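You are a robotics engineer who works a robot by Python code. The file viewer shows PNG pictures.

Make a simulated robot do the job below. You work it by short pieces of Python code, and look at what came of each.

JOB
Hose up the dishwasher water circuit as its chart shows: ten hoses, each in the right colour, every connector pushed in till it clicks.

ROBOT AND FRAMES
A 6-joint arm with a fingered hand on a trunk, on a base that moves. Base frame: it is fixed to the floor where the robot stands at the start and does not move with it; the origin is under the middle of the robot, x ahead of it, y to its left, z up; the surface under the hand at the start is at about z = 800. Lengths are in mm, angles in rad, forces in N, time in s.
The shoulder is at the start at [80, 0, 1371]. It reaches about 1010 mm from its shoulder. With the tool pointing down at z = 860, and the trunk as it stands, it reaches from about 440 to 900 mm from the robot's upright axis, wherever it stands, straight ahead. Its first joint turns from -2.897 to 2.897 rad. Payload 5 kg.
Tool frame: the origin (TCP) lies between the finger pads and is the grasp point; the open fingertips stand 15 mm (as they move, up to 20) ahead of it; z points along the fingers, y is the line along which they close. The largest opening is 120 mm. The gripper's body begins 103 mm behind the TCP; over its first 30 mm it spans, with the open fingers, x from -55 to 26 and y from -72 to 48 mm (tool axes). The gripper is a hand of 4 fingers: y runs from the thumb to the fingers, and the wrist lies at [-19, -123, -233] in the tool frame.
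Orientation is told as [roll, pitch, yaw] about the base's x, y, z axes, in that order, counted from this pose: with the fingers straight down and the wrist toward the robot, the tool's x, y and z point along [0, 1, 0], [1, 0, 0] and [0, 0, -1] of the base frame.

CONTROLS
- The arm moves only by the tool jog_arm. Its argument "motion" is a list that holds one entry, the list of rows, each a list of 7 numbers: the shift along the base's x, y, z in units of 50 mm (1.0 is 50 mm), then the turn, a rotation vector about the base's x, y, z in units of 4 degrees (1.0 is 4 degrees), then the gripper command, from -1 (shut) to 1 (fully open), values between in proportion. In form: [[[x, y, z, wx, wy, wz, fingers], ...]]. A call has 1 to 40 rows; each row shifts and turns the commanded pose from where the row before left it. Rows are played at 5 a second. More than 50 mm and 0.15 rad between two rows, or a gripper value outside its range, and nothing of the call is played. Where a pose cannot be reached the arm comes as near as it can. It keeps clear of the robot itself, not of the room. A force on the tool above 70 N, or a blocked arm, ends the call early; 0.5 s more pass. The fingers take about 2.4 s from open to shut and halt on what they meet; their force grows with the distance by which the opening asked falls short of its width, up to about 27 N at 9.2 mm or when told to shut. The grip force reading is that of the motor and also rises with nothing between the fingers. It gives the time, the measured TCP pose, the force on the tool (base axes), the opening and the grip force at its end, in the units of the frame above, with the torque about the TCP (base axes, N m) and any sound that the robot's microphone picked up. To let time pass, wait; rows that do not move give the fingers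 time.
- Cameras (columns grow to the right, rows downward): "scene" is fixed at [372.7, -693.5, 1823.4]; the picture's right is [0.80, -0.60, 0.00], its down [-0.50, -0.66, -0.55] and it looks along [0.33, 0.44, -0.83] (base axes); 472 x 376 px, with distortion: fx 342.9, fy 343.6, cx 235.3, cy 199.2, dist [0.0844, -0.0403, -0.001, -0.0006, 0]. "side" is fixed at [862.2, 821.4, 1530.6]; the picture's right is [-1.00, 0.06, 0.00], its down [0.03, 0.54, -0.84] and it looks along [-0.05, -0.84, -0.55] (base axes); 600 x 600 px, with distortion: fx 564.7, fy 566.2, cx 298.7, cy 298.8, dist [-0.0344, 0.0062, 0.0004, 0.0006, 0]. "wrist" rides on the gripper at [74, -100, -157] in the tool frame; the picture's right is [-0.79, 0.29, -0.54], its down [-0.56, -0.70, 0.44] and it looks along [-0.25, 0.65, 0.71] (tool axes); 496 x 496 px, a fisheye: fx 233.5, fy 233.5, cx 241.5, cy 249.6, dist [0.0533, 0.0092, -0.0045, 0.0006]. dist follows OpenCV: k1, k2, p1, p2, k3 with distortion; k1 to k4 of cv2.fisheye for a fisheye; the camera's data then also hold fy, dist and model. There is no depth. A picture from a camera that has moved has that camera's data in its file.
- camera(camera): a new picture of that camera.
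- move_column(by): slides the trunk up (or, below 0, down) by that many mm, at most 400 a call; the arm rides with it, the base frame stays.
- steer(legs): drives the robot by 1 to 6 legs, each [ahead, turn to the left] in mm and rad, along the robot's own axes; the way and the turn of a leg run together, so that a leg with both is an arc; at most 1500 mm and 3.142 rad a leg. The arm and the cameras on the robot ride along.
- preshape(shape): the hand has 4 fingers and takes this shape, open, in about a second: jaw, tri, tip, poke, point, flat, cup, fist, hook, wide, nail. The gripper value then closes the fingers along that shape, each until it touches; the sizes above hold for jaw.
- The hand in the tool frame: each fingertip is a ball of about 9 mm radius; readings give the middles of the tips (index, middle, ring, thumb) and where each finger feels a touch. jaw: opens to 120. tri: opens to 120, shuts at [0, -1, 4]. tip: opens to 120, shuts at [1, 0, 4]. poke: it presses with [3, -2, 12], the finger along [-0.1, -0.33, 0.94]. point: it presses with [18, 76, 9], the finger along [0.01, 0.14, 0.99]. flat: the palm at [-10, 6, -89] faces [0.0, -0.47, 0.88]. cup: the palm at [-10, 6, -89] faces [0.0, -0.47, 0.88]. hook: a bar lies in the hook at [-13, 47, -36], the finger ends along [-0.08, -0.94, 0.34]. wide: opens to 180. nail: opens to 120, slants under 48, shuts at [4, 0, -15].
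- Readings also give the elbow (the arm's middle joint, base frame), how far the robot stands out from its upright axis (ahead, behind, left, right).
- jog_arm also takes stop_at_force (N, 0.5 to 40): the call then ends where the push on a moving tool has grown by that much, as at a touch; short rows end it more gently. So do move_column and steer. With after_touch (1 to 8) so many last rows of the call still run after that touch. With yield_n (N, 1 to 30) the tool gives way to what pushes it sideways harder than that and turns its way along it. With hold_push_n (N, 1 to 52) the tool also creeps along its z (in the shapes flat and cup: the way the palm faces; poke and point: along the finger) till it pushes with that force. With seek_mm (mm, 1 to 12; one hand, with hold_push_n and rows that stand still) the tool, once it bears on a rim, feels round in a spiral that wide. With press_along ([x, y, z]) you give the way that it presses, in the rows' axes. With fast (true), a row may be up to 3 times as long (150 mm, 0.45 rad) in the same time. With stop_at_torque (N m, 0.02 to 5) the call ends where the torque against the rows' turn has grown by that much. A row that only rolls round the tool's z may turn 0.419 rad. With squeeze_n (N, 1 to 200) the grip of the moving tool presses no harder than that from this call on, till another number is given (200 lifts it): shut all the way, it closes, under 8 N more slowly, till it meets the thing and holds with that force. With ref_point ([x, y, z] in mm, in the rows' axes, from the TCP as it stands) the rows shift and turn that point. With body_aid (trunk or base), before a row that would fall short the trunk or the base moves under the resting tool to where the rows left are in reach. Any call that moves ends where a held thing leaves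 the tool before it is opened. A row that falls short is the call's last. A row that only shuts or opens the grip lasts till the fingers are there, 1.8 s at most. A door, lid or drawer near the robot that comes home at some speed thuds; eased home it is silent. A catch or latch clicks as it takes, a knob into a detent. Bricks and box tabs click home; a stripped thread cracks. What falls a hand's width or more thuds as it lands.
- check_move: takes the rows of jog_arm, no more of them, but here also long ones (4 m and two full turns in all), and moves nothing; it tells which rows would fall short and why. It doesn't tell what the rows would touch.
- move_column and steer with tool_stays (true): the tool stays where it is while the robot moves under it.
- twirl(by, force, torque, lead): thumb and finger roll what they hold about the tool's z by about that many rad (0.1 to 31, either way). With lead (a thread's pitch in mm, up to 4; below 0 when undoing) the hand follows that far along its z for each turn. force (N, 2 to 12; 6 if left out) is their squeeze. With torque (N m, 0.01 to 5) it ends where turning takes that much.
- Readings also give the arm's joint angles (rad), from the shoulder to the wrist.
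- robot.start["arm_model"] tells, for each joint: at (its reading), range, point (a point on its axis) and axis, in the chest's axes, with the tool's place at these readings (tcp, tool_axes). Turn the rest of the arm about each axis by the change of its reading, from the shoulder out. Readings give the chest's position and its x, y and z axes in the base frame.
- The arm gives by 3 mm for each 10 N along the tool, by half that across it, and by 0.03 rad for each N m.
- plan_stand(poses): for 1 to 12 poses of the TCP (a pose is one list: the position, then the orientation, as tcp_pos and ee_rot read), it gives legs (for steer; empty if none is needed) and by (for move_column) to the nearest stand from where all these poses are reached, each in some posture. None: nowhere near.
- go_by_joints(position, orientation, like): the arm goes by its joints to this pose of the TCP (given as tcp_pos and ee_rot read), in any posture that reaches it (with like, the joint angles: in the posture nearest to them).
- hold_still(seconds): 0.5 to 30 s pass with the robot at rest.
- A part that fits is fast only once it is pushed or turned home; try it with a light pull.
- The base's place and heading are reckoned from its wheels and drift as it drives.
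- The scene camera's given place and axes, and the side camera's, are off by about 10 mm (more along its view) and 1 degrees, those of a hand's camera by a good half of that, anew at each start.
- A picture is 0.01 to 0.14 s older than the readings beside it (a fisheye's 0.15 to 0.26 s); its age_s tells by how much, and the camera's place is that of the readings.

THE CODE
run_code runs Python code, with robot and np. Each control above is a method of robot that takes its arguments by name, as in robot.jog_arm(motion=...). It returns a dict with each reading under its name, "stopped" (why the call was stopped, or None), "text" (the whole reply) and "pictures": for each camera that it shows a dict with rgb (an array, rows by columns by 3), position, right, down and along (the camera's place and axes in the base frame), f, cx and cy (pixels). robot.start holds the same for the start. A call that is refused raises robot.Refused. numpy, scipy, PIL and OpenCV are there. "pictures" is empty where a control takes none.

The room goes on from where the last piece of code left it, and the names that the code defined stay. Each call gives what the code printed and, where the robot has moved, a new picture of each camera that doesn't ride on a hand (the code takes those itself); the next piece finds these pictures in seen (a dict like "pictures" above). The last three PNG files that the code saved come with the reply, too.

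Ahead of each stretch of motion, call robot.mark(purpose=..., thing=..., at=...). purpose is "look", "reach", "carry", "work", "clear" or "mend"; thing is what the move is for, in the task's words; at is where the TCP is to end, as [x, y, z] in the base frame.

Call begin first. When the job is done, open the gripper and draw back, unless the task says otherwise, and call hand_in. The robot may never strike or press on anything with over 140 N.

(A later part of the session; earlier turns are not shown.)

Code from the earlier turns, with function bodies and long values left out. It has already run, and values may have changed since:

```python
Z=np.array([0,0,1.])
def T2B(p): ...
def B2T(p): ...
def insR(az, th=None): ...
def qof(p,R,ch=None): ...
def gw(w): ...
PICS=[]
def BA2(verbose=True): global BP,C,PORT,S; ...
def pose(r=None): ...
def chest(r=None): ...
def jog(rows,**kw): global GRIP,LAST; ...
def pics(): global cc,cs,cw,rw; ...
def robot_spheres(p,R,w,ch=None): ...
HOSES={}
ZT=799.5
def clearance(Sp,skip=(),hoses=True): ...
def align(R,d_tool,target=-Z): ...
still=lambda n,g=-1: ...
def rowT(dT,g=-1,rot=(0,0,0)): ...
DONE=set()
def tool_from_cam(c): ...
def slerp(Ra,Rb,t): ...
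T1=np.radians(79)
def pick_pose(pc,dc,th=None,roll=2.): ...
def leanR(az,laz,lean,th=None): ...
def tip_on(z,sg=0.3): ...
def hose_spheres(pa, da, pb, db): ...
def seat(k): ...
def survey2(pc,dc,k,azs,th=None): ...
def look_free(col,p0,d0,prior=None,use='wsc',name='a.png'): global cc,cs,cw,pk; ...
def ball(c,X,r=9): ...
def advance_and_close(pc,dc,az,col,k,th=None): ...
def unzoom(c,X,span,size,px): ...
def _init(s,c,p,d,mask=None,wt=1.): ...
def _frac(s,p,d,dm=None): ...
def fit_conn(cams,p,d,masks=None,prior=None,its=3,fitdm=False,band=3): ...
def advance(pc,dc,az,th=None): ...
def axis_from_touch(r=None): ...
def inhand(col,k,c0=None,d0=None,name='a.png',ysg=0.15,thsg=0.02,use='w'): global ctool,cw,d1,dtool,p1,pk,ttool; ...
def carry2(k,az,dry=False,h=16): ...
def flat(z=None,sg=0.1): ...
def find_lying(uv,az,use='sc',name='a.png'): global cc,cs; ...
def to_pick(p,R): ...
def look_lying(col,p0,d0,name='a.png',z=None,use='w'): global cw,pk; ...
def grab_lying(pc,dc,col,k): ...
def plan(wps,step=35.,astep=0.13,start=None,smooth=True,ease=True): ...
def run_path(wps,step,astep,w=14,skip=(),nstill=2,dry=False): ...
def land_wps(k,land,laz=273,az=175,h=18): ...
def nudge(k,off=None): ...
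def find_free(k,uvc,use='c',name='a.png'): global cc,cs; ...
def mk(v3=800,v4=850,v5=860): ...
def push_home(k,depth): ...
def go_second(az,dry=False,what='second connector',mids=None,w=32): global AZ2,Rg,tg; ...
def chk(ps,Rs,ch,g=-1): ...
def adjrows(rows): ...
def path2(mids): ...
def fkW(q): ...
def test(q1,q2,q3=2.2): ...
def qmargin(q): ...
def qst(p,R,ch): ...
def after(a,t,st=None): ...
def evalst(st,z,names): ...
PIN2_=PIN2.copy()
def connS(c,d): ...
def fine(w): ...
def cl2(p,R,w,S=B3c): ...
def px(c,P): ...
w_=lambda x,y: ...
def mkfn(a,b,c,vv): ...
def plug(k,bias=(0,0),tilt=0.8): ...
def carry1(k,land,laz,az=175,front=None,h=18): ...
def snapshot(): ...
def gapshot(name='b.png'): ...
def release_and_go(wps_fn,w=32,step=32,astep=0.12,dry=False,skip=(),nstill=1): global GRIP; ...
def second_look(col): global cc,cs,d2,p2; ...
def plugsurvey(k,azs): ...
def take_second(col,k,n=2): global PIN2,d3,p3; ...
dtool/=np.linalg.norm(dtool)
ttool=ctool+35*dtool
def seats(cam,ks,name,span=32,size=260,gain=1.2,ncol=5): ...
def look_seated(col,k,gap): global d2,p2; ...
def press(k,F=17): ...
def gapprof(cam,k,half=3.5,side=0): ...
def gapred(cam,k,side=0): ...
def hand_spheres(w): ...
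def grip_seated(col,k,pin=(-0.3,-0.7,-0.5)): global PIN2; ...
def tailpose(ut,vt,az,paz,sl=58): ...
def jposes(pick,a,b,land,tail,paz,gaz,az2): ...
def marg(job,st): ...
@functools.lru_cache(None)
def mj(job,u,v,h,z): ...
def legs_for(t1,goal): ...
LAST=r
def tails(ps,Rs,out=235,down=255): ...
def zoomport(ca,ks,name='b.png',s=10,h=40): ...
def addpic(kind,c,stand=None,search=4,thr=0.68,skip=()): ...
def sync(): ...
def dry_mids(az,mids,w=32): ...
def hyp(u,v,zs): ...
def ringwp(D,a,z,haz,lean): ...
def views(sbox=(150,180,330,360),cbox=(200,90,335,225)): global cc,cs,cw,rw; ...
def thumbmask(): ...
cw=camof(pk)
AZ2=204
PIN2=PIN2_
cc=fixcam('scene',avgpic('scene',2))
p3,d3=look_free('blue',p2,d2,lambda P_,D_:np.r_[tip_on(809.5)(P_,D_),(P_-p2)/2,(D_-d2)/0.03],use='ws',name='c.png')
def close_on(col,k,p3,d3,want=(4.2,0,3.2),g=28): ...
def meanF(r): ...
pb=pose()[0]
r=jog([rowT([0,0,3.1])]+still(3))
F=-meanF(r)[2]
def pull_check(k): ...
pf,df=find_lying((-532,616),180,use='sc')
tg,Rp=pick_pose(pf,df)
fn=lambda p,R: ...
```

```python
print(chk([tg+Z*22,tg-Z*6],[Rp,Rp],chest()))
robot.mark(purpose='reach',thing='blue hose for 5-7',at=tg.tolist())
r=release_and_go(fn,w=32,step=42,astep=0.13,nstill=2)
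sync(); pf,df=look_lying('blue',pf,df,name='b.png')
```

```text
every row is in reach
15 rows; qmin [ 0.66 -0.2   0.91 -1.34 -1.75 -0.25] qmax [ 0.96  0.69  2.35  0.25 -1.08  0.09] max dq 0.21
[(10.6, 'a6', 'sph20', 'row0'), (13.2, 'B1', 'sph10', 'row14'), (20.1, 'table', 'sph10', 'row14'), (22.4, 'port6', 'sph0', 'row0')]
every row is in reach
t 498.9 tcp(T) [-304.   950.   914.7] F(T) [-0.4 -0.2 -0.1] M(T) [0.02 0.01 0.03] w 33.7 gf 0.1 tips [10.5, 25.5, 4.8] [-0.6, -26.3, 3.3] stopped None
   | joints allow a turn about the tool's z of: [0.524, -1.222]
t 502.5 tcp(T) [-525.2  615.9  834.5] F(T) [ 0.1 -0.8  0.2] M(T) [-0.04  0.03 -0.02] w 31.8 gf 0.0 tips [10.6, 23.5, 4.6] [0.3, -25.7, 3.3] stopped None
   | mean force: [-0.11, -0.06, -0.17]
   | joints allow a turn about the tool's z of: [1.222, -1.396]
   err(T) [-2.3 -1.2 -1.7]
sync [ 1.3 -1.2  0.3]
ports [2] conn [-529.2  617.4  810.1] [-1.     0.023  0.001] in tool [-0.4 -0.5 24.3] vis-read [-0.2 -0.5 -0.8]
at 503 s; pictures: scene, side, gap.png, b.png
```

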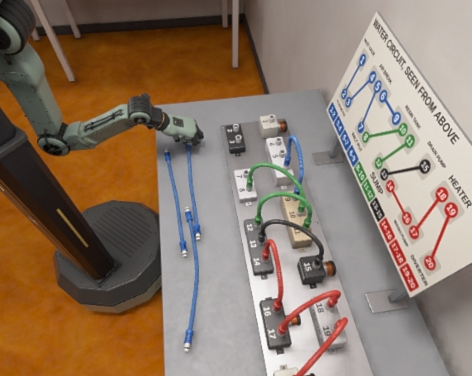

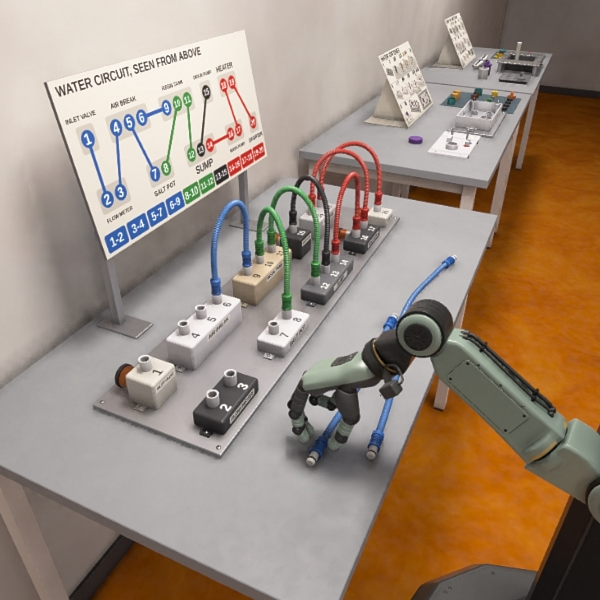

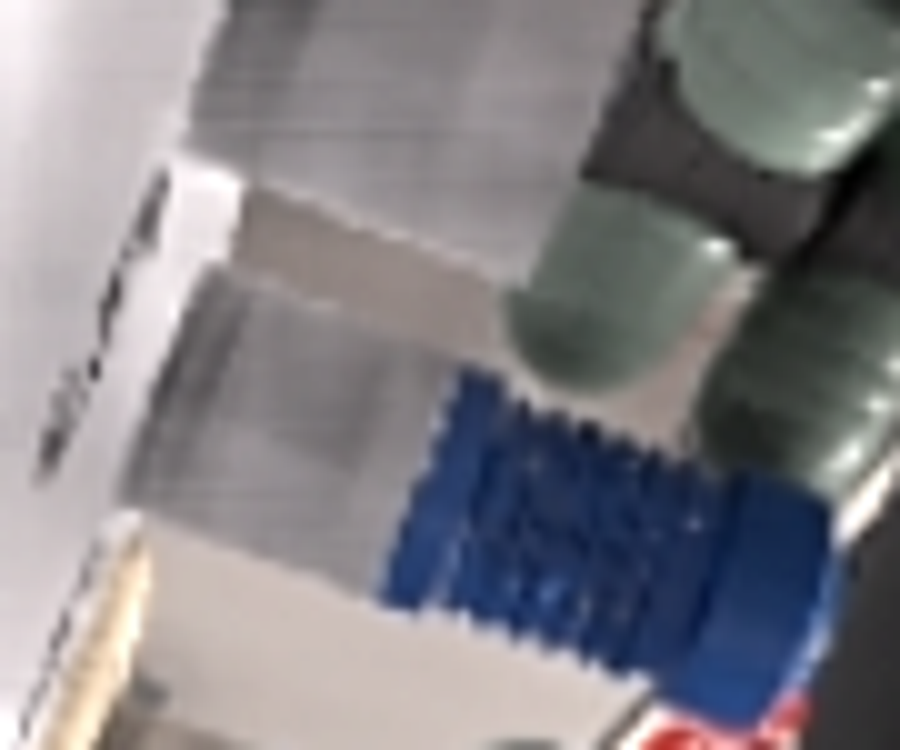

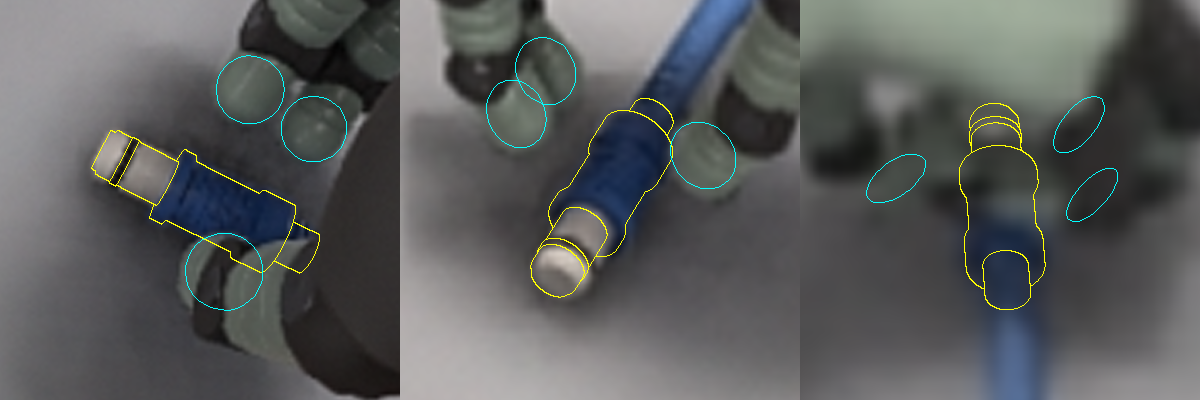

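```python
grab_lying(pf,df,'blue',5)
for a_ in (168,172,176,180,184,192,198,204):
    R_=align(insR(a_,T1),dtool); s_=PORT[5]-Z*22.5-R_@ttool; q=qof(s_,R_)
    print(a_,clearance(robot_spheres(s_,R_,14),skip=('port5',))[:3],clearance(robot_spheres(s_+Z*3,R_,32),skip=('port5',))[:1],None if q is None else q.round(2))
```

```text
delta [  0.755   0.731 -19.913]
t 504.2 tcp(T) [-521.4  616.   817.3] F(T) [-0.2  0.4  0.3] M(T) [-0.01  0.02  0.  ] w 29.1 gf 0.0 tips [10.6, 23.5, 4.6] [-0.8, -26.2, 3.4] stopped stopped in row 6: the force on the tool changed by as much as was asked; the commanded pose now lies on the row's line, as far along as the tool got
   | joints allow a turn about the tool's z of: [1.222, -1.396]
   | stopped in row 6: the force on the tool changed by as much as was asked; the commanded pose now lies on the row's line, as far along as the tool got
went down [  3.382  -1.561 -17.499] middle tip z 811.1885484693781 index 815.6782535306749 thumb 812.8430284246507
t 505.9 tcp(T) [-520.9  616.1  817.1] F(T) [1.  0.7 2.4] M(T) [ 0.05 -0.05  0.01] w 13.2 gf 27.2 tips [11.3, 15.7, 3.5] [-0.6, -15.4, 3.0] stopped None
   | mean force: [0.58, -0.53, 2.81]
   | touch: [[11.6, 9.7, 6.6], [-11.0, 13.3, 5.5], -, [-1.6, -8.9, 4.3]]
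   | joints allow a turn about the tool's z of: [1.222, -1.396]
[[11.3, 15.7, 3.5], [-9.9, 17.9, 5.1], [-32.7, -8.4, -72.0], [-0.6, -15.4, 3.0]]
ports seen [2] touch axis [-1.   1.1  7.3] in tool [ 6.5 -0.3  8.2] [ 0.987 -0.03   0.161] theta 80.7 tip-port [-199.4 -336.5  -81.7] d [-1.    -0.011  0.027] vis-read [ 0.4 -0.5  0.5]
168 [(4.1, 'blk1', 52), (15.0, 'port1', 48), (18.9, 'port4', 25)] [(4.1, 'blk1', 52)] None
172 [(17.9, 'blk1', 52), (18.2, 'port1', 48), (21.3, 'port4', 25)] [(17.9, 'blk1', 52)] [ 0.63  0.85  0.48 -1.54 -1.21  0.34]
176 [(13.0, 'blk2', 52), (19.8, 'port2', 52), (20.0, 'port4', 5)] [(14.7, 'blk2', 52)] [ 0.64  0.74  0.7  -1.51 -1.14  0.22]
180 [(3.3, 'blk2', 52), (6.9, 'port2', 52), (17.0, 'port4', 5)] [(5.7, 'blk2', 52)] [ 0.64  0.66  0.85 -1.48 -1.07  0.13]
184 [(-5.5, 'port2', 52), (-1.5, 'blk2', 52), (14.2, 'port4', 5)] [(-5.5, 'port2', 52)] [ 0.66  0.59  0.97 -1.45 -0.99  0.06]
192 [(-5.2, 'port2', 52), (-1.6, 'blk2', 52), (7.2, 'port3', 52)] [(-5.2, 'port2', 52)] [ 0.69  0.49  1.15 -1.36 -0.83 -0.07]
198 [(-7.1, 'port3', 52), (-1.6, 'blk2', 52), (6.0, 'port4', 5)] [(-7.1, 'port3', 52)] [ 0.72  0.42  1.25 -1.28 -0.71 -0.17]
204 [(-1.6, 'blk2', 52), (-0.1, 'port3', 52), (3.7, 'port4', 58)] [(-0.1, 'port3', 52)] [ 0.75  0.37  1.33 -1.16 -0.59 -0.3 ]
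at 506 s; pictures: scene, side, a.png
```

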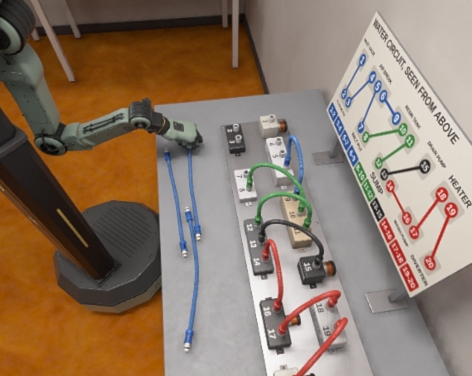

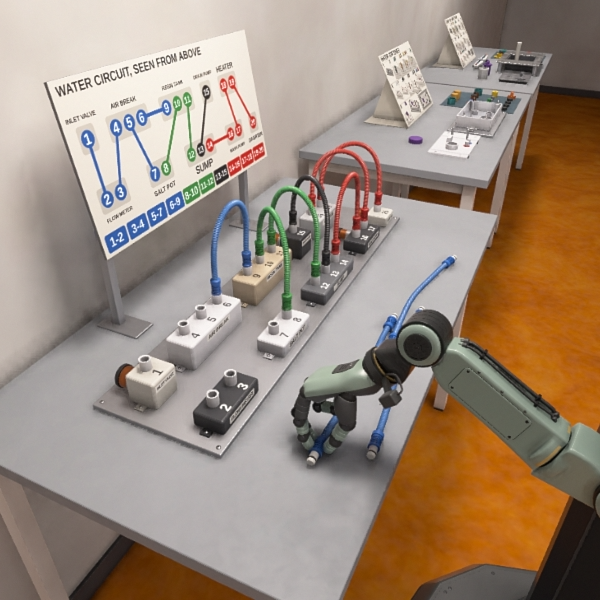

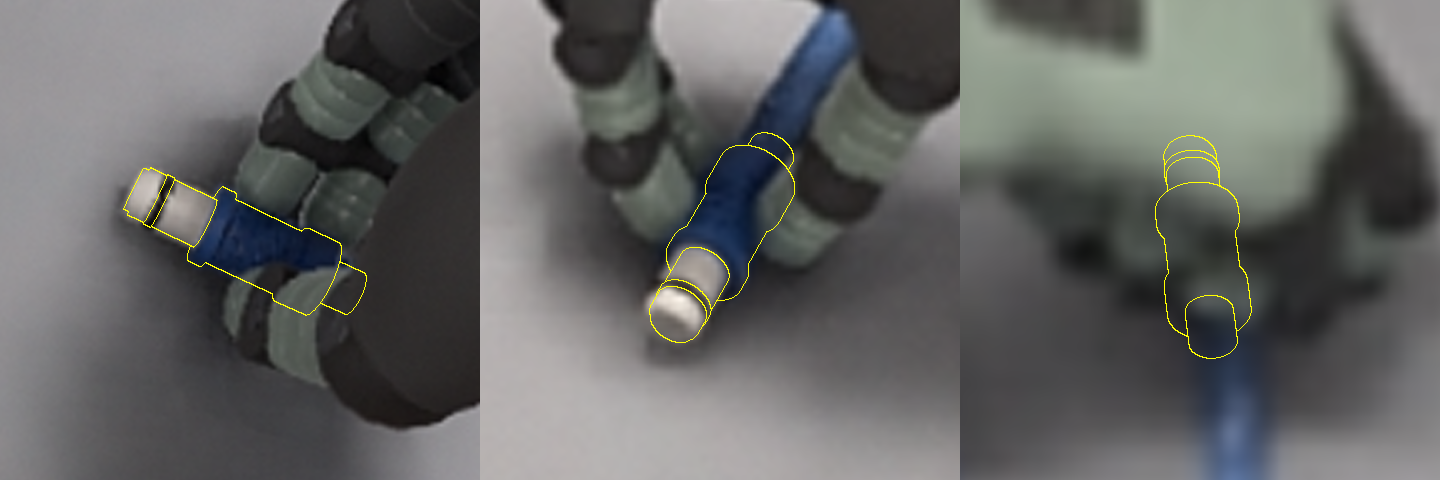

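```python
HOSES.pop('B1',None); sync()
def carry1b(k,land,laz,az,mids,h=18,haz0=198):
    p,R=pose(); R2=leanR(haz0,0,55); Ri=align(insR(az,T1),dtool); pre=PORT[k]+Z*h-Ri@ttool; Rl=leanR(az,laz,25); L=np.array(land,float)
    return [(p+Z*45+T2B([2,6,0]),slerp(R,R2,.25),-1,25),(T2B(mids[0]),R2,-1,36)]+[(T2B(m[:3]),leanR(*m[3:]),-1,38) for m in mids[1:]]+[(T2B([L[0]-2,L[1]-3,1078]),leanR(az,laz+1,27),-1,30),
            (T2B([L[0],L[1],1030]),Rl,-1,20),(pre+(T2B([L[0],L[1],0])-pre)*[.2,.2,0]+Z*22,slerp(Rl,Ri,0.78),-1,20),(pre,Ri,-1,14)],pre
wps,pre=carry1b(5,(-378,935),257,175,[[-505,690,970],[-475,790,1092,196,325,34],[-420,880,1105,186,282,28]])
rows,ps,Rs=plan(wps,30,0.13); tails(ps,Rs); run_path(wps,30,0.13,dry=True)
```

```text
sync [-1.2 -0.1 -0.1]
[-520.  616.  830.] [ 0.93 -0.23  2.3   0.2  -1.38 -0.04] 1 89 tail [-285.  619.  575.]
[-519.  619.  854.] [ 0.88 -0.21  2.36  0.11 -1.41 -0.04] 2 84 tail [-284.  626.  599.]
[-517.  627.  879.] [ 0.81 -0.19  2.41 -0.   -1.44 -0.06] 2 78 tail [-282.  636.  624.]
[-514.  642.  906.] [ 0.74 -0.14  2.44 -0.12 -1.47 -0.09] 3 72 tail [-279.  653.  651.]
[-511.  662.  934.] [ 0.68 -0.08  2.44 -0.22 -1.49 -0.15] 3 65 tail [-276.  674.  679.]
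[-506.  684.  961.] [ 0.64 -0.02  2.43 -0.32 -1.49 -0.23] 3 58 tail [-272.  695.  706.]
[-502.  704.  990.] [ 0.58  0.04  2.42 -0.45 -1.48 -0.26] 359 52 tail [-267.  701.  735.]
[-497.  724. 1024.] [ 0.53  0.11  2.38 -0.58 -1.46 -0.29] 354 46 tail [-263.  698.  769.]
[-490.  747. 1056.] [ 0.5   0.17  2.34 -0.7  -1.42 -0.32] 347 41 tail [-262.  692.  801.]
[-482.  770. 1081.] [ 0.49  0.22  2.27 -0.82 -1.34 -0.33] 338 37 tail [-265.  681.  826.]
[-473.  795. 1093.] [ 0.49  0.25  2.17 -0.94 -1.24 -0.3 ] 327 33 tail [-275.  668.  838.]
[-458.  823. 1099.] [ 0.5   0.3   2.03 -1.07 -1.17 -0.24] 315 30 tail [-290.  658.  844.]
[-439.  853. 1103.] [ 0.53  0.36  1.87 -1.22 -1.11 -0.15] 302 27 tail [-316.  653.  848.]
[-420.  880. 1105.] [ 0.55  0.43  1.69 -1.38 -1.07 -0.04] 286 27 tail [-354.  655.  850.]
[-400.  907. 1098.] [ 0.59  0.51  1.5  -1.49 -1.09  0.07] 276 26 tail [-374.  674.  843.]
[-383.  929. 1084.] [ 0.61  0.6   1.28 -1.61 -1.13  0.2 ] 266 25 tail [-399.  694.  829.]
[-379.  933. 1069.] [ 0.61  0.63  1.17 -1.67 -1.17  0.27] 261 25 tail [-415.  701.  814.]
[-379.  934. 1049.] [ 0.61  0.62  1.12 -1.68 -1.17  0.31] 261 24 tail [-415.  702.  794.]
[-378.  935. 1028.] [ 0.61  0.63  1.07 -1.69 -1.17  0.34] 261 23 tail [-416.  703.  773.]
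[-376.  940. 1009.] [ 0.62  0.64  1.03 -1.61 -1.17  0.25] 261 16 tail [-414.  708.  754.]
[-374.  945.  990.] [ 0.62  0.67  0.98 -1.55 -1.17  0.17] 261 10 tail [-412.  714.  735.]
[-372.  950.  973.] [ 0.63  0.69  0.92 -1.49 -1.17  0.1 ] 261 4 tail [-410.  718.  718.]
[-371.  952.  960.] [ 0.63  0.71  0.87 -1.46 -1.17  0.08] 261 1 tail [-410.  720.  705.]
[-371.  953.  954.] [ 0.63  0.72  0.85 -1.45 -1.17  0.07] 139 0 tail [-548. 1107.  699.]
24 rows; qmin [ 0.49 -0.23  0.85 -1.69 -1.49 -0.33] qmax [ 0.93  0.72  2.44  0.2  -1.07  0.34] max dq 0.22
[(14.2, 'table', 'sph10', 'row0'), (36.3, 'port2', 'sph52', 'row23'), (36.7, 'blk1', 'sph52', 'row23'), (40.6, 'port5', 'sph0', 'row23')]
every row is in reach 26
at 506 s; pictures: scene, side
```

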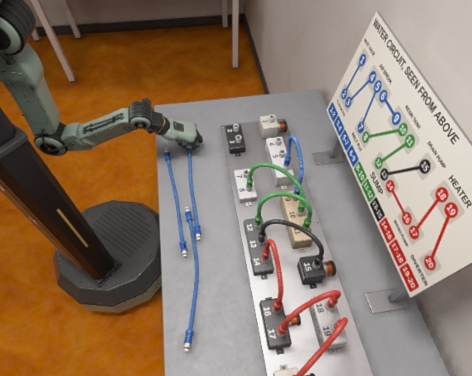

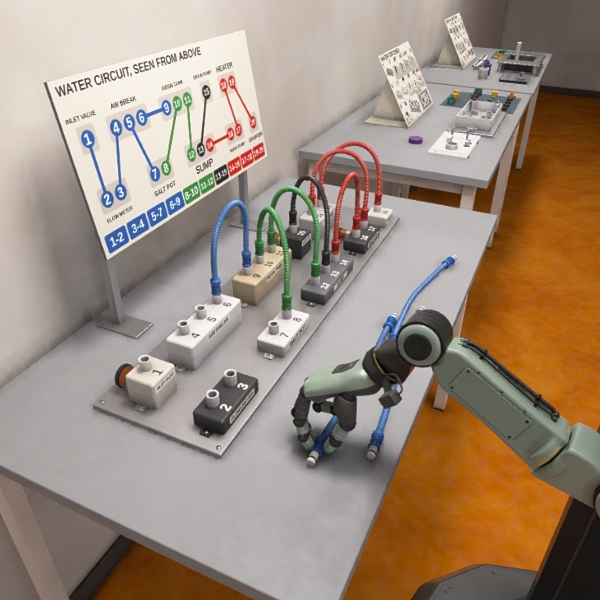

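```python
robot.mark(purpose='carry',thing='blue hose connector to port 5',at=(pre-Z*38).tolist())
r=run_path(wps,30,0.13)
sync(); inhand('blue',5); zoomport(cw,[5,4])
```

```text
24 rows; qmin [ 0.49 -0.23  0.85 -1.69 -1.49 -0.33] qmax [ 0.93  0.72  2.44  0.2  -1.07  0.34] max dq 0.22
[(14.2, 'table', 'sph10', 'row0'), (36.3, 'port2', 'sph52', 'row23'), (36.7, 'blk1', 'sph52', 'row23'), (40.6, 'port5', 'sph0', 'row23')]
every row is in reach 26
t 511.2 tcp(T) [-371.1  953.   952.7] F(T) [-1.1 -0.1  0.1] M(T) [ 0.02 -0.02 -0.01] w 13.1 gf 27.1 tips [11.0, 15.5, 3.9] [0.7, -15.5, 2.9] stopped None
   | mean force: [0.2, -0.31, -0.75]
   | touch: [[11.0, 9.8, 6.2], [-11.4, 10.7, 5.0], -, [-0.8, -9.6, 5.0]]
   | joints allow a turn about the tool's z of: [0.349, -1.047]
   err(T) [-0.2  0.5 -1.4]
sync [-0.1 -0.2 -1.2]
ports seen [4, 5, 7] touch axis [-0.9 -0.1  7.7] in tool [ 6.3 -0.2  8.4] [ 0.98  -0.019  0.2  ] theta 78.5 tip-port [ 1.2  0.3 15.9] d [ 0.045 -0.    -0.999] vis-read [-0.6 -0.1  0.3]
at 511 s; pictures: scene, side, a.png, b.png
```

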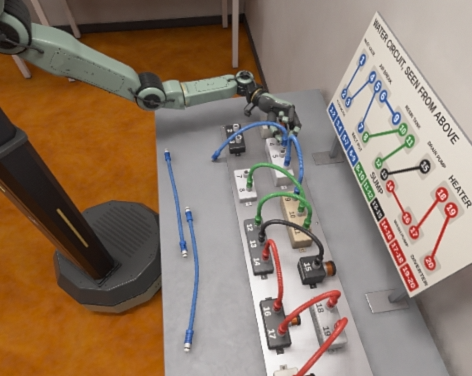

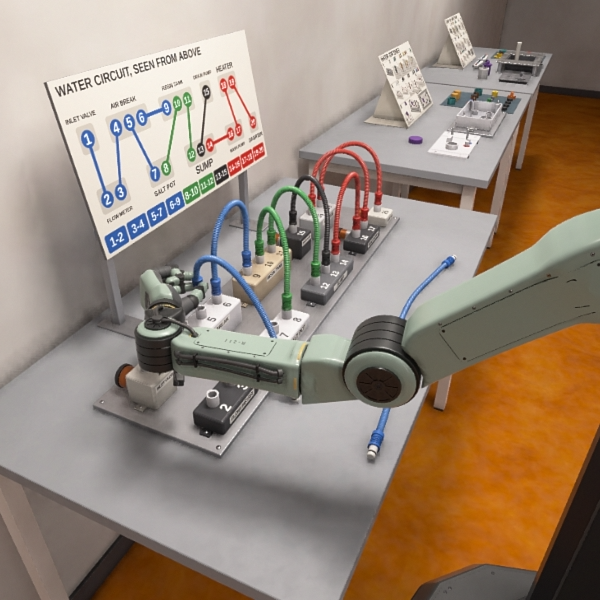

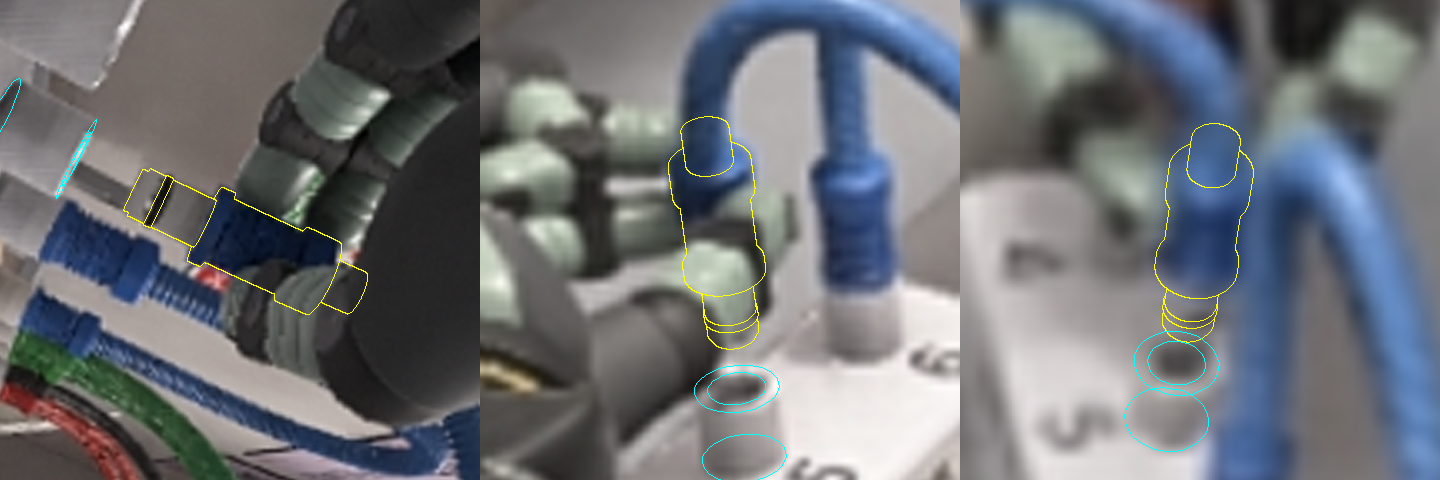

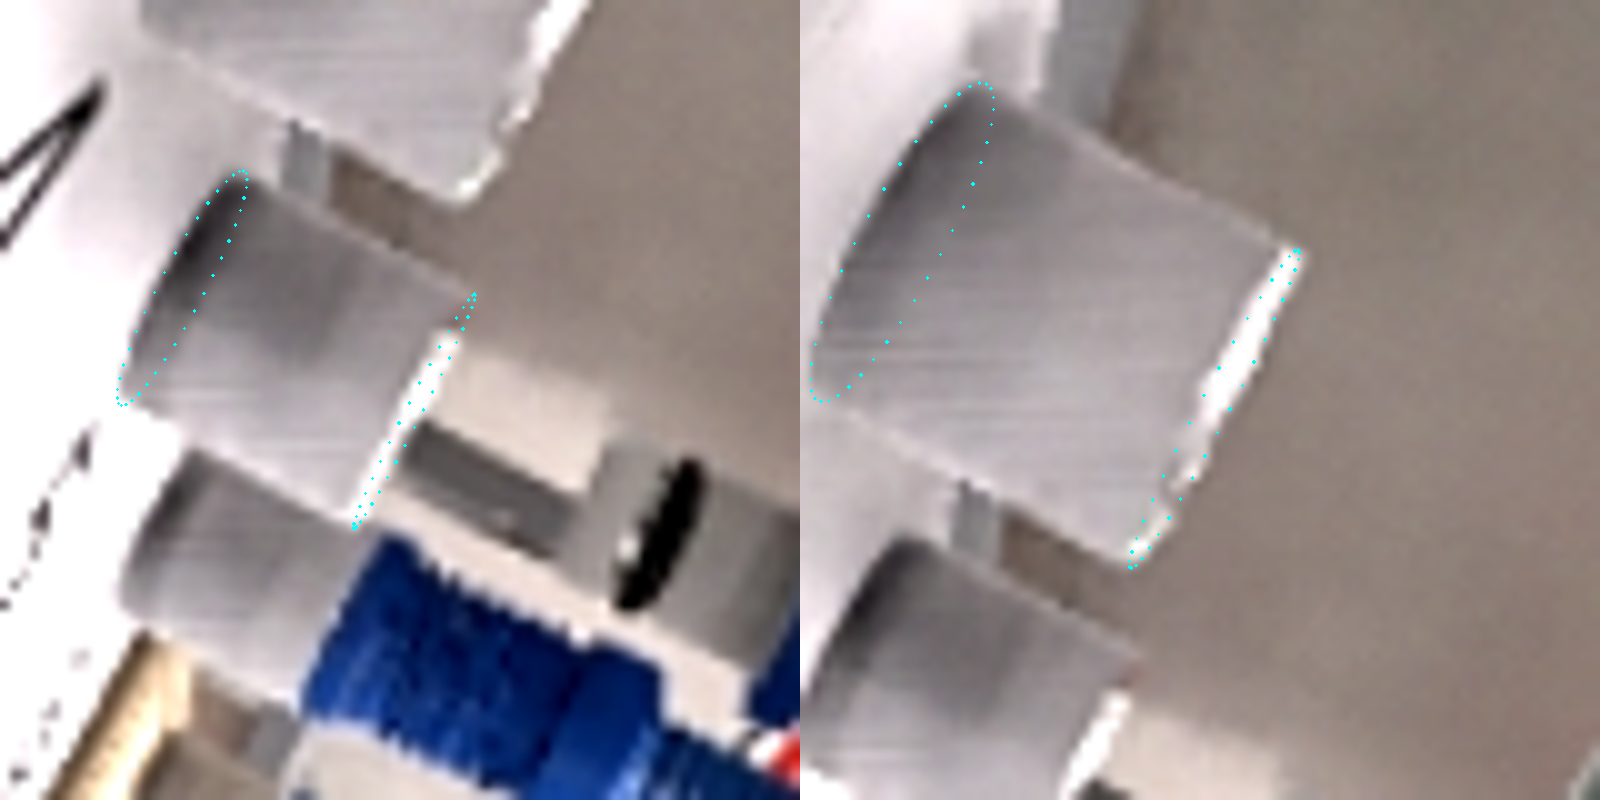

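```python
ok=plug(5)
```

```text
t 512.2 tcp(T) [-373.3  951.9  943.1] F(T) [-0.2  0.4 -0.3] M(T) [ 0.01 -0.02 -0.02] w 13.1 gf 26.6 tips [11.0, 15.5, 3.9] [0.7, -15.5, 2.9] stopped None
   | touch: [[11.2, 9.1, 5.8], [-10.8, 11.5, 5.0], -, [-1.0, -10.1, 5.6]]
   | joints allow a turn about the tool's z of: [0.349, -1.047]
above rim [-2.9 -0.9  7.1]
t 513.9 tcp(T) [-369.2  954.3  925.6] F(T) [-0.6 -0.7  3.2] M(T) [ 0.   -0.02  0.01] w 13.0 gf 26.5 tips [10.5, 13.7, 3.8] [-0.2, -16.0, 3.1] stopped None
   | touch: [[10.6, 8.7, 6.5], [-10.6, 11.5, 4.9], -, [-1.8, -9.9, 4.2]]
   | joints allow a turn about the tool's z of: [0.349, -1.047]
tip [  1.3   1.7 -10.3]
t 515.8 tcp(T) [-371.5  954.3  914.6] F(T) [-0.3 -1.3 16.2] M(T) [ 0.08 -0.07 -0.06] w 13.1 gf 27.4 tips [10.5, 13.7, 3.8] [-1.9, -15.7, 2.3] stopped None
   | touch: [[9.9, 7.8, 6.3], [-11.4, 11.7, 5.6], -, [-2.9, -10.0, 4.9]]
   | joints allow a turn about the tool's z of: [0.175, -0.873]
   | heard: snap
push moved [ -2.3  -0.1 -11. ]
t 516.9 tcp(T) [-371.3  955.3  917. ] F(T) [-2.  -0.9 -3.1] M(T) [ 0.    0.01 -0.01] w 13.2 gf 27.1 tips [10.5, 13.7, 3.8] [1.4, -16.3, 4.1] stopped None
   | mean force: [0.33, 1.82, -2.5]
   | touch: [[10.6, 8.1, 5.6], [-10.9, 11.4, 4.6], -, [-0.7, -9.5, 5.3]]
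   | joints allow a turn about the tool's z of: [0.349, -0.873]
pull rose 2.4 F 2.5
t 517.6 tcp(T) [-370.   953.   917.7] F(T) [-1.5 -2.1 -8.3] M(T) [-0.02  0.07 -0.04] w 12.6 gf 26.6 tips [10.5, 13.7, 3.8] [1.4, -16.3, 4.1] stopped None
   | mean force: [-1.46, 1.7, -7.08]
   | touch: [[11.0, 7.3, 5.2], [-10.8, 11.6, 4.9], -, [-1.8, -9.8, 5.5]]
   | joints allow a turn about the tool's z of: [0.175, -1.047]
pull rose 3.1 F 7.08
t 518.1 tcp(T) [-371.   953.9  917.2] F(T) [-2.9 -1.3 -0.3] M(T) [ 0.01  0.04 -0.03] w 12.6 gf 27.2 tips [10.5, 13.7, 3.8] [1.4, -16.3, 4.1] stopped None
   | touch: [[10.5, 7.4, 5.0], [-10.6, 10.2, 4.9], -, [-0.9, -9.9, 4.6]]
   | joints allow a turn about the tool's z of: [0.175, -0.873]
HELD
at 518 s; pictures: scene, side, b.png
```

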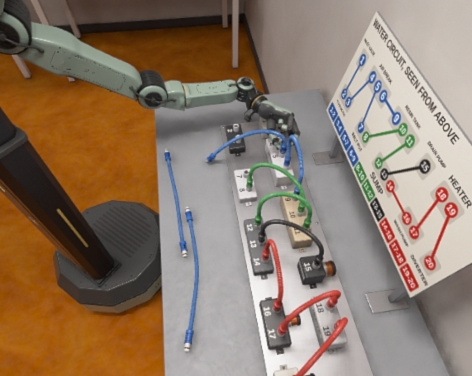

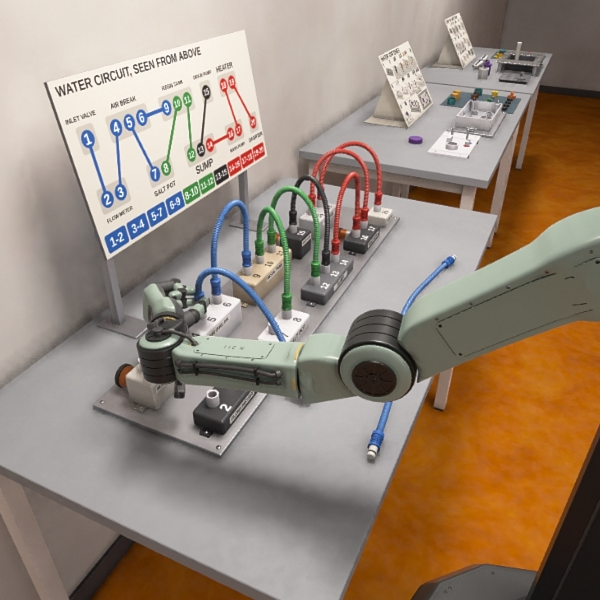

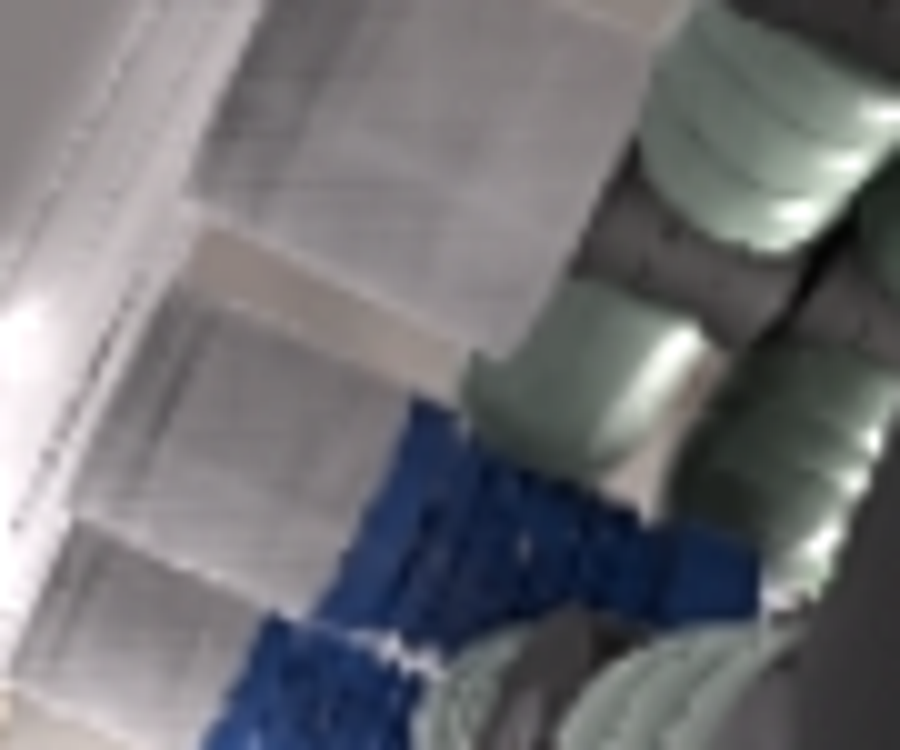

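```python
p2,d2=find_free(5,(212,156),use='c',name='c.png')
survey2(p2,d2,7,[205,212,219,226,233,240,250,260])
```

```text
guess [-432.  704.  833.] 257 62.0
free end [-429.9  700.7  832.8] [-0.15  -0.466 -0.872] 61.0
205 grasp [(6.3, 'table', 0), (11.5, 'cur', 10)] [ 0.6 -0.   2.  -0.5 -1.3 -0.9] | plug [(20.2, 'blk7', 0), (30.6, 'a10', 20)] [ 0.9  0.   1.8 -0.7 -0.6 -0.7]
212 grasp [(7.3, 'table', 0), (11.5, 'cur', 10)] [ 0.7 -0.1  2.1 -0.3 -1.2 -1. ] | plug [(20.1, 'blk7', 0), (27.8, 'a10', 20)] [ 1.   0.   1.8 -0.4 -0.5 -1.1]
219 grasp [(8.4, 'table', 0), (11.5, 'cur', 10)] [ 0.8 -0.1  2.1 -0.2 -1.2 -1.2] | plug [(20.0, 'blk7', 0), (25.1, 'a10', 20)] [ 1.1 -0.   1.8  0.1 -0.5 -1.5]
226 grasp [(9.6, 'table', 0), (11.5, 'cur', 10)] [ 0.9 -0.1  2.1  0.  -1.1 -1.3] | plug [(20.0, 'blk7', 0), (22.7, 'a10', 20)] [ 1.1 -0.   1.8  0.5 -0.5 -1.9]
233 grasp [(11.0, 'table', 0), (11.5, 'cur', 10)] [ 1.  -0.1  2.1  0.3 -1.2 -1.5] | plug [(20.0, 'blk7', 0), (20.6, 'a10', 20)] [ 1.2  0.   1.8  0.8 -0.6 -2.2]
240 grasp [(11.5, 'cur', 10), (12.4, 'table', 0)] [ 1.1 -0.1  2.1  0.5 -1.2 -1.7] | plug [(18.9, 'a10', 20), (20.0, 'blk7', 0)] [ 1.3  0.   1.8  1.  -0.8 -2.4]
250 grasp [(11.5, 'cur', 10), (14.5, 'table', 0)] [ 1.2 -0.1  2.1  0.7 -1.3 -1.9] | plug [(16.3, 'a10', 21), (20.0, 'blk7', 0)] [ 1.4  0.1  1.7  1.2 -1.  -2.6]
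260 grasp [(11.5, 'cur', 10), (16.7, 'table', 0)] [ 1.3 -0.   2.   0.9 -1.4 -2. ] | plug [(12.0, 'a10', 23), (19.2, 'port8', 22)] [ 1.4  0.2  1.6  1.3 -1.2 -2.7]
at 518 s; pictures: c.png
```

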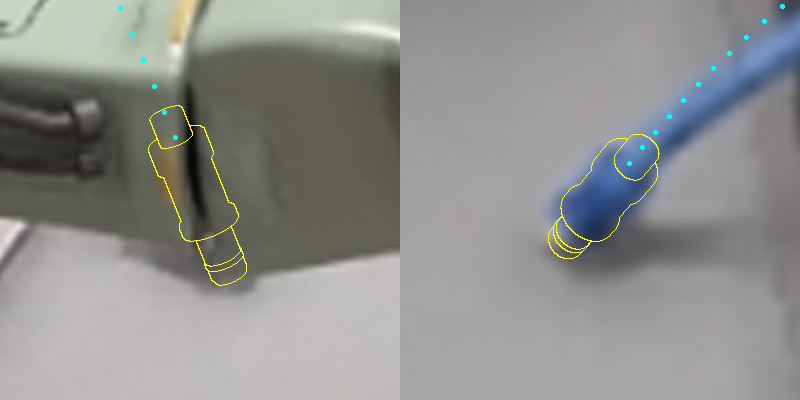

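```python
for mids in ([([-460,915,972],0.2),([-500,790,950],0.58)],[([-450,910,965],0.2),([-490,780,940],0.6)]):
    ps,Rs=dry_mids(226,mids)
for x,y in zip(ps,Rs): print(B2T(x).round(),qof(x,y).round(2),clearance(robot_spheres(x,y,32))[:2])
print(chk(ps,Rs,chest()))
```

```text
17 rows; qmin [ 0.47 -0.16  0.69 -1.46 -1.36 -1.27] qmax [ 0.84  0.78  2.34 -0.01 -1.18  0.19] max dq 0.25
[(9.4, 'cur', 'sph20', 'row0'), (18.8, 'port5', 'sph0', 'row0'), (23.7, 'blk1', 'sph52', 'row0'), (29.3, 'port4', 'sph3', 'row0')] [-449.  688.  857.] [ 0.6   0.47 -0.65]
16 rows; qmin [ 0.49 -0.16  0.69 -1.46 -1.34 -1.27] qmax [ 0.84  0.78  2.35 -0.01 -1.18  0.19] max dq 0.3
[(10.0, 'cur', 'sph20', 'row0'), (19.3, 'port5', 'sph0', 'row0'), (23.7, 'blk1', 'sph52', 'row0'), (29.3, 'port4', 'sph3', 'row0')] [-449.  688.  857.] [ 0.6   0.47 -0.65]
[-386.  956.  925.] [ 0.61  0.78  0.69 -1.46 -1.18  0.19] [(10.0, 'cur', 20), (19.3, 'port5', 0)]
[-411.  957.  938.] [ 0.58  0.78  0.73 -1.43 -1.21  0.15] [(30.5, 'port4', 0), (30.9, 'cur', 0)]
[-431.  942.  954.] [ 0.55  0.66  1.03 -1.31 -1.21 -0.08] [(38.9, 'port4', 0), (45.3, 'cur', 10)]
[-447.  916.  965.] [ 0.53  0.56  1.28 -1.19 -1.23 -0.27] [(49.7, 'port4', 0), (56.0, 'cur', 20)]
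[-459.  891.  964.] [ 0.51  0.47  1.46 -1.08 -1.24 -0.41] [(57.9, 'cur', 20), (58.4, 'port4', 0)]
[-471.  864.  960.] [ 0.5   0.39  1.62 -0.98 -1.26 -0.52] [(57.3, 'cur', 20), (66.0, 'port1', 58)]
[-481.  835.  954.] [ 0.49  0.31  1.76 -0.89 -1.28 -0.61] [(55.2, 'cur', 20), (70.9, 'blk1', 56)]
[-488.  806.  947.] [ 0.49  0.23  1.89 -0.79 -1.3  -0.7 ] [(52.6, 'cur', 20), (56.0, 'port3', 0)]
[-490.  778.  939.] [ 0.5   0.15  2.01 -0.68 -1.32 -0.78] [(48.6, 'port3', 0), (49.6, 'cur', 20)]
[-487.  745.  932.] [ 0.53  0.06  2.14 -0.56 -1.33 -0.87] [(48.3, 'cur', 20), (52.8, 'port2', 56)]
[-481.  710.  923.] [ 0.57 -0.04  2.25 -0.43 -1.34 -0.96] [(54.5, 'cur', 20), (66.5, 'blk2', 0)]
[-474.  682.  912.] [ 0.65 -0.11  2.33 -0.28 -1.33 -1.06] [(54.4, 'cur', 10), (79.4, 'blk2', 56)]
[-467.  673.  900.] [ 0.73 -0.14  2.35 -0.13 -1.33 -1.16] [(48.5, 'cur', 10), (73.9, 'table', 0)]
[-460.  675.  884.] [ 0.78 -0.16  2.32 -0.08 -1.28 -1.2 ] [(37.0, 'cur', 10), (58.5, 'table', 0)]
[-452.  682.  866.] [ 0.82 -0.16  2.26 -0.03 -1.23 -1.25] [(21.3, 'cur', 10), (40.0, 'table', 0)]
[-449.  688.  857.] [ 0.84 -0.15  2.23 -0.01 -1.21 -1.27] [(14.9, 'cur', 10), (31.1, 'table', 0)]
every row is in reach
at 518 s; pictures: scene, side
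```

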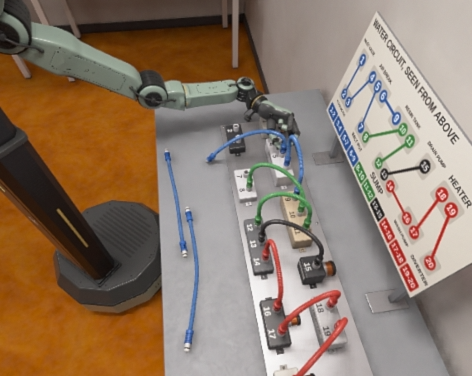

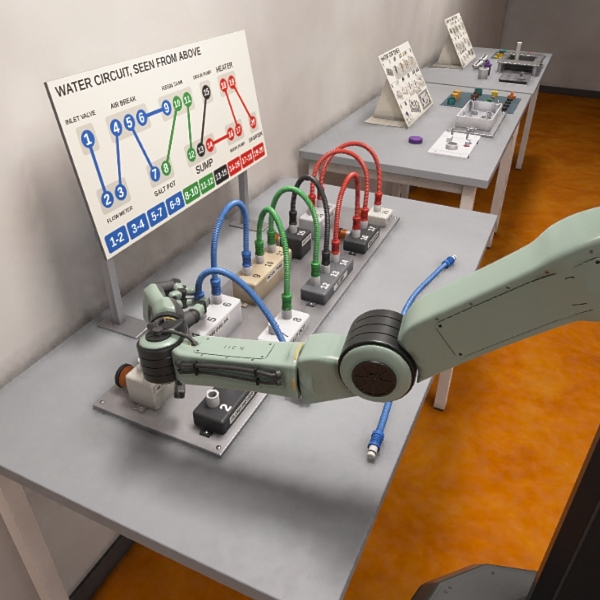

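```python
r=go_second(226,what='other end of the blue hose 5-7',mids=[([-445,910,962],0.2),([-482,780,938],0.6)],w=30)
sync(); second_look('blue')
```

```text
16 rows; qmin [ 0.5  -0.16  0.69 -1.46 -1.33 -1.27] qmax [ 0.84  0.78  2.35 -0.01 -1.18  0.19] max dq 0.31
[(10.0, 'cur', 'sph20', 'row0'), (19.7, 'port5', 'sph0', 'row0'), (23.9, 'blk1', 'sph52', 'row0'), (29.6, 'port4', 'sph3', 'row0')]
every row is in reach
t 519.7 tcp(T) [-368.   953.6  915. ] F(T) [-0.6 -0.2 -0.2] M(T) [0.01 0.03 0.04] w 31.2 gf 0.0 tips [10.7, 24.3, 5.1] [-0.1, -26.2, 3.7] stopped None
   | joints allow a turn about the tool's z of: [0.175, -0.873]
t 523.7 tcp(T) [-446.1  687.   856.5] F(T) [ 0.5  0.1 -0.6] M(T) [-0.02  0.01  0.01] w 31.4 gf 0.0 tips [11.0, 26.0, 4.6] [-0.1, -26.2, 3.7] stopped None
   | mean force: [0.48, -0.3, -0.23]
   | joints allow a turn about the tool's z of: [0.698, -1.047]
   err(T) [ 2.6 -1.3 -0.3]
sync [-1.3  1.1 -2.3]
ports [] conn [-425.2  695.7  831.9] [-0.16  -0.442 -0.883] in tool [ 3.4 -4.3 32. ] [0.962 0.025 0.271] vis-read [ 0.  0. -0.]
at 524 s; pictures: scene, side, gap.png, a.png
```

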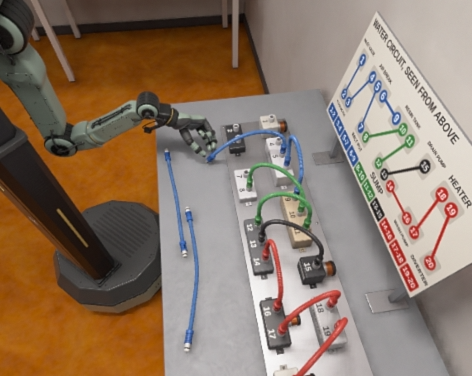

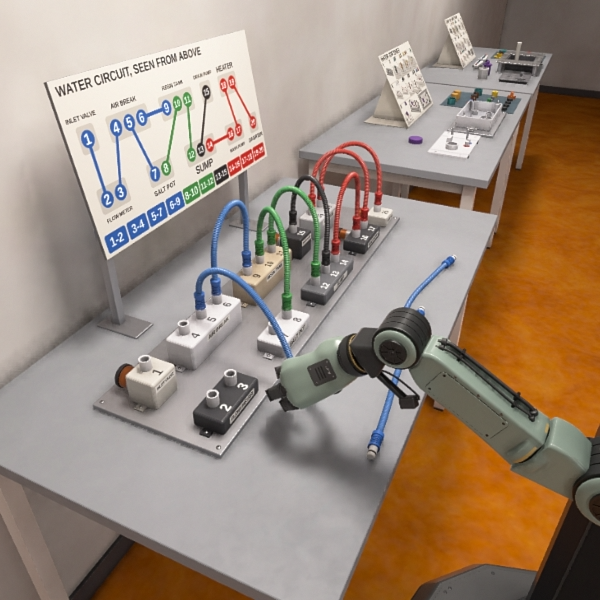

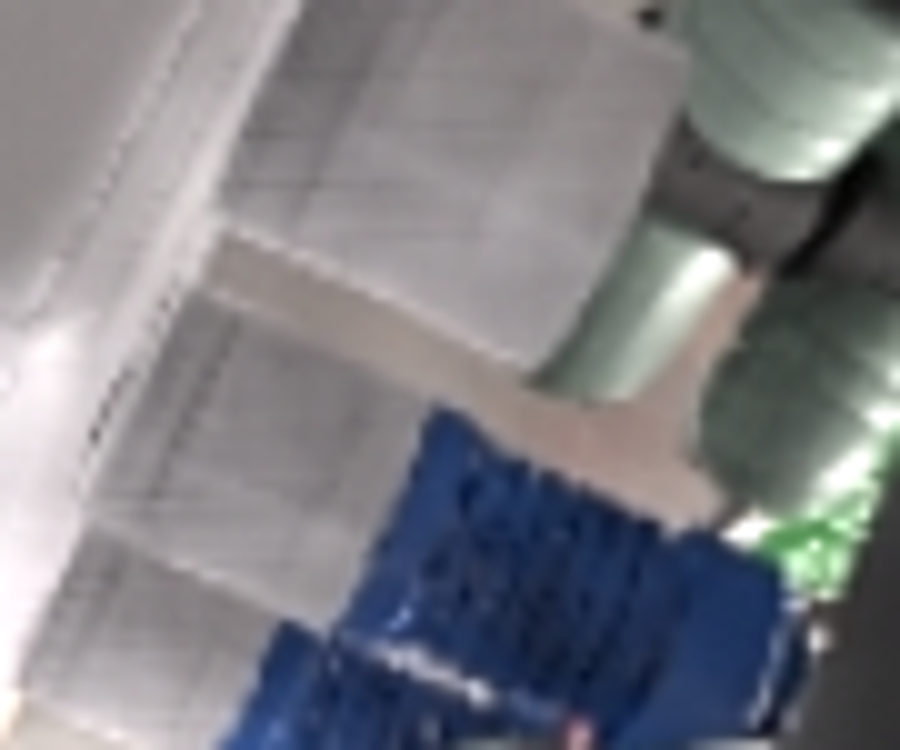

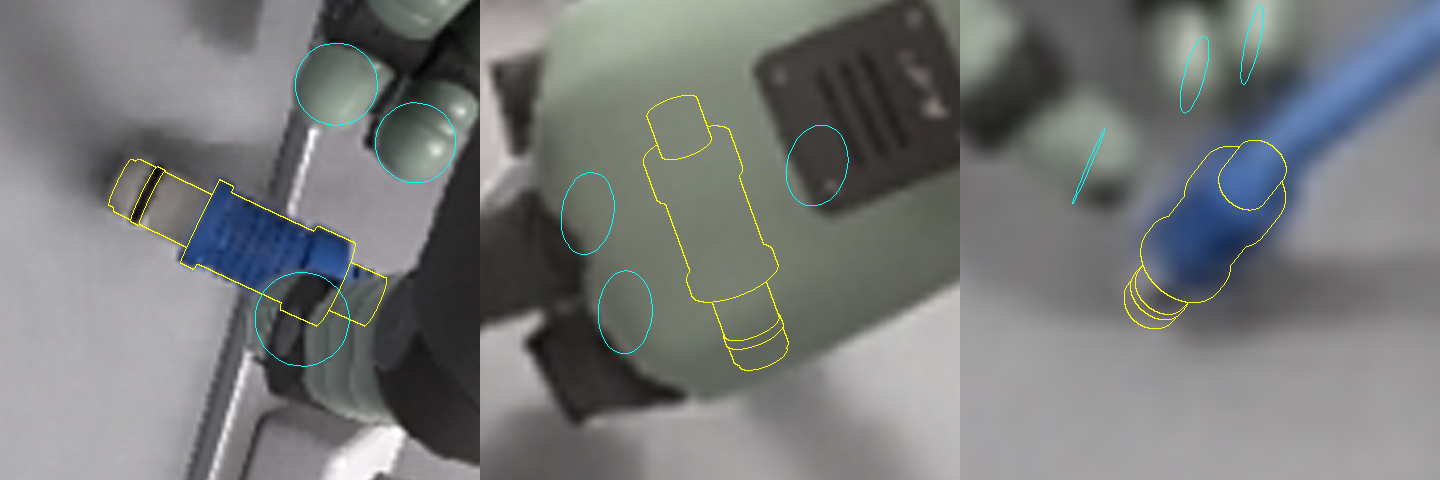

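```python
def take2(col,k,zs=ZT,use='w'):
    global p3,d3,PIN2,cc
    PIN2=np.array([-0.3,0.2,2.6]); r=advance(p2,d2,AZ2); PIN2=PIN2_
    sync(); p3,d3=look_free(col,p2,d2,lambda P_,D_:np.r_[tip_on(zs)(P_,D_),(P_-p2)/1.5,(D_-d2)/0.02],use=use,name='c.png'); PICS.pop()
    Rw,pw=tool_from_cam(cw); e=Rw.T@(p3-pw)-np.array([4.2,0,3.2])
    if np.abs(e).max()>5.5: print('OFF',e); return False
    return close_on(col,k,p3,d3)
ok=take2('blue',7); print(ok)
if ok: plugsurvey(7,[219,226,233,240,247])
```

```text
delta [ 20.421  10.696 -16.864] [-0.006 -0.027 -0.008]
t 524.7 tcp(T) [-426.3  697.6  838. ] F(T) [0.2 0.  0.6] M(T) [ 0.01 -0.    0.  ] w 31.4 gf 0.1 tips [11.0, 26.0, 4.6] [-0.1, -26.2, 3.7] stopped None
   | joints allow a turn about the tool's z of: [0.698, -1.396]
sync [0.5 0.9 0.4]
ports [] conn [-424.3  695.9  833. ] [-0.173 -0.441 -0.881] in tool [ 4.  -2.2  4.5] [0.968 0.006 0.251] vis-read [-0. -0. -0.]
corr [ 0.    -2.023  1.186]
t 526.6 tcp(T) [-425.7  698.   838.1] F(T) [ 1.1  0.3 -0.1] M(T) [-0.01 -0.    0.01] w 13.8 gf 27.6 tips [12.0, 14.5, 5.0] [-0.6, -17.3, 2.9] stopped None
   | mean force: [-0.1, 0.0, 0.06]
   | touch: [[12.9, 7.9, 5.3], [-10.7, 11.1, 3.8], -, [-0.1, -9.6, 3.3]]
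   | joints allow a turn about the tool's z of: [0.698, -1.396]
[[12.0, 14.5, 5.0], [-11.2, 16.4, 4.3], [-32.9, -8.3, -72.6], [-0.6, -17.3, 2.9]]
prior d [ 0.964 -0.087  0.25 ]
sync [-1.1  0.6 -1.5]
ports seen [] touch axis [ 0.8 -0.4  4. ] in tool [ 3.5 -0.6  4.2] [ 0.975 -0.096  0.199] theta 78.5 tip-port [-115.  -134.5  -63.3] d [-0.13  -0.537 -0.834] vis-read [0. 0. 0.]
True
219 [(11.2, 'table', 52), (19.3, 'blk7', 0), (32.5, 'a10', 20)] [(14.2, 'table', 52)] [ 1.06 -0.04  1.78  0.15 -0.27 -1.52]
226 [(11.2, 'table', 52), (19.3, 'blk7', 0), (30.9, 'a10', 20)] [(14.2, 'table', 52)] [ 1.15 -0.04  1.78  0.76 -0.36 -2.13]
233 [(11.2, 'table', 52), (19.3, 'blk7', 0), (29.5, 'a10', 20)] [(14.2, 'table', 52)] [ 1.23 -0.03  1.76  1.06 -0.53 -2.42]
240 [(11.2, 'table', 52), (19.3, 'blk7', 0), (28.2, 'a10', 20)] [(14.2, 'table', 52)] [ 1.31  0.    1.73  1.22 -0.71 -2.57]
247 [(11.2, 'table', 52), (19.3, 'blk7', 0), (27.0, 'a10', 21)] [(14.2, 'table', 52)] [ 1.38  0.05  1.68  1.31 -0.88 -2.66]
at 527 s; pictures: scene, side, c.png, a.png
```

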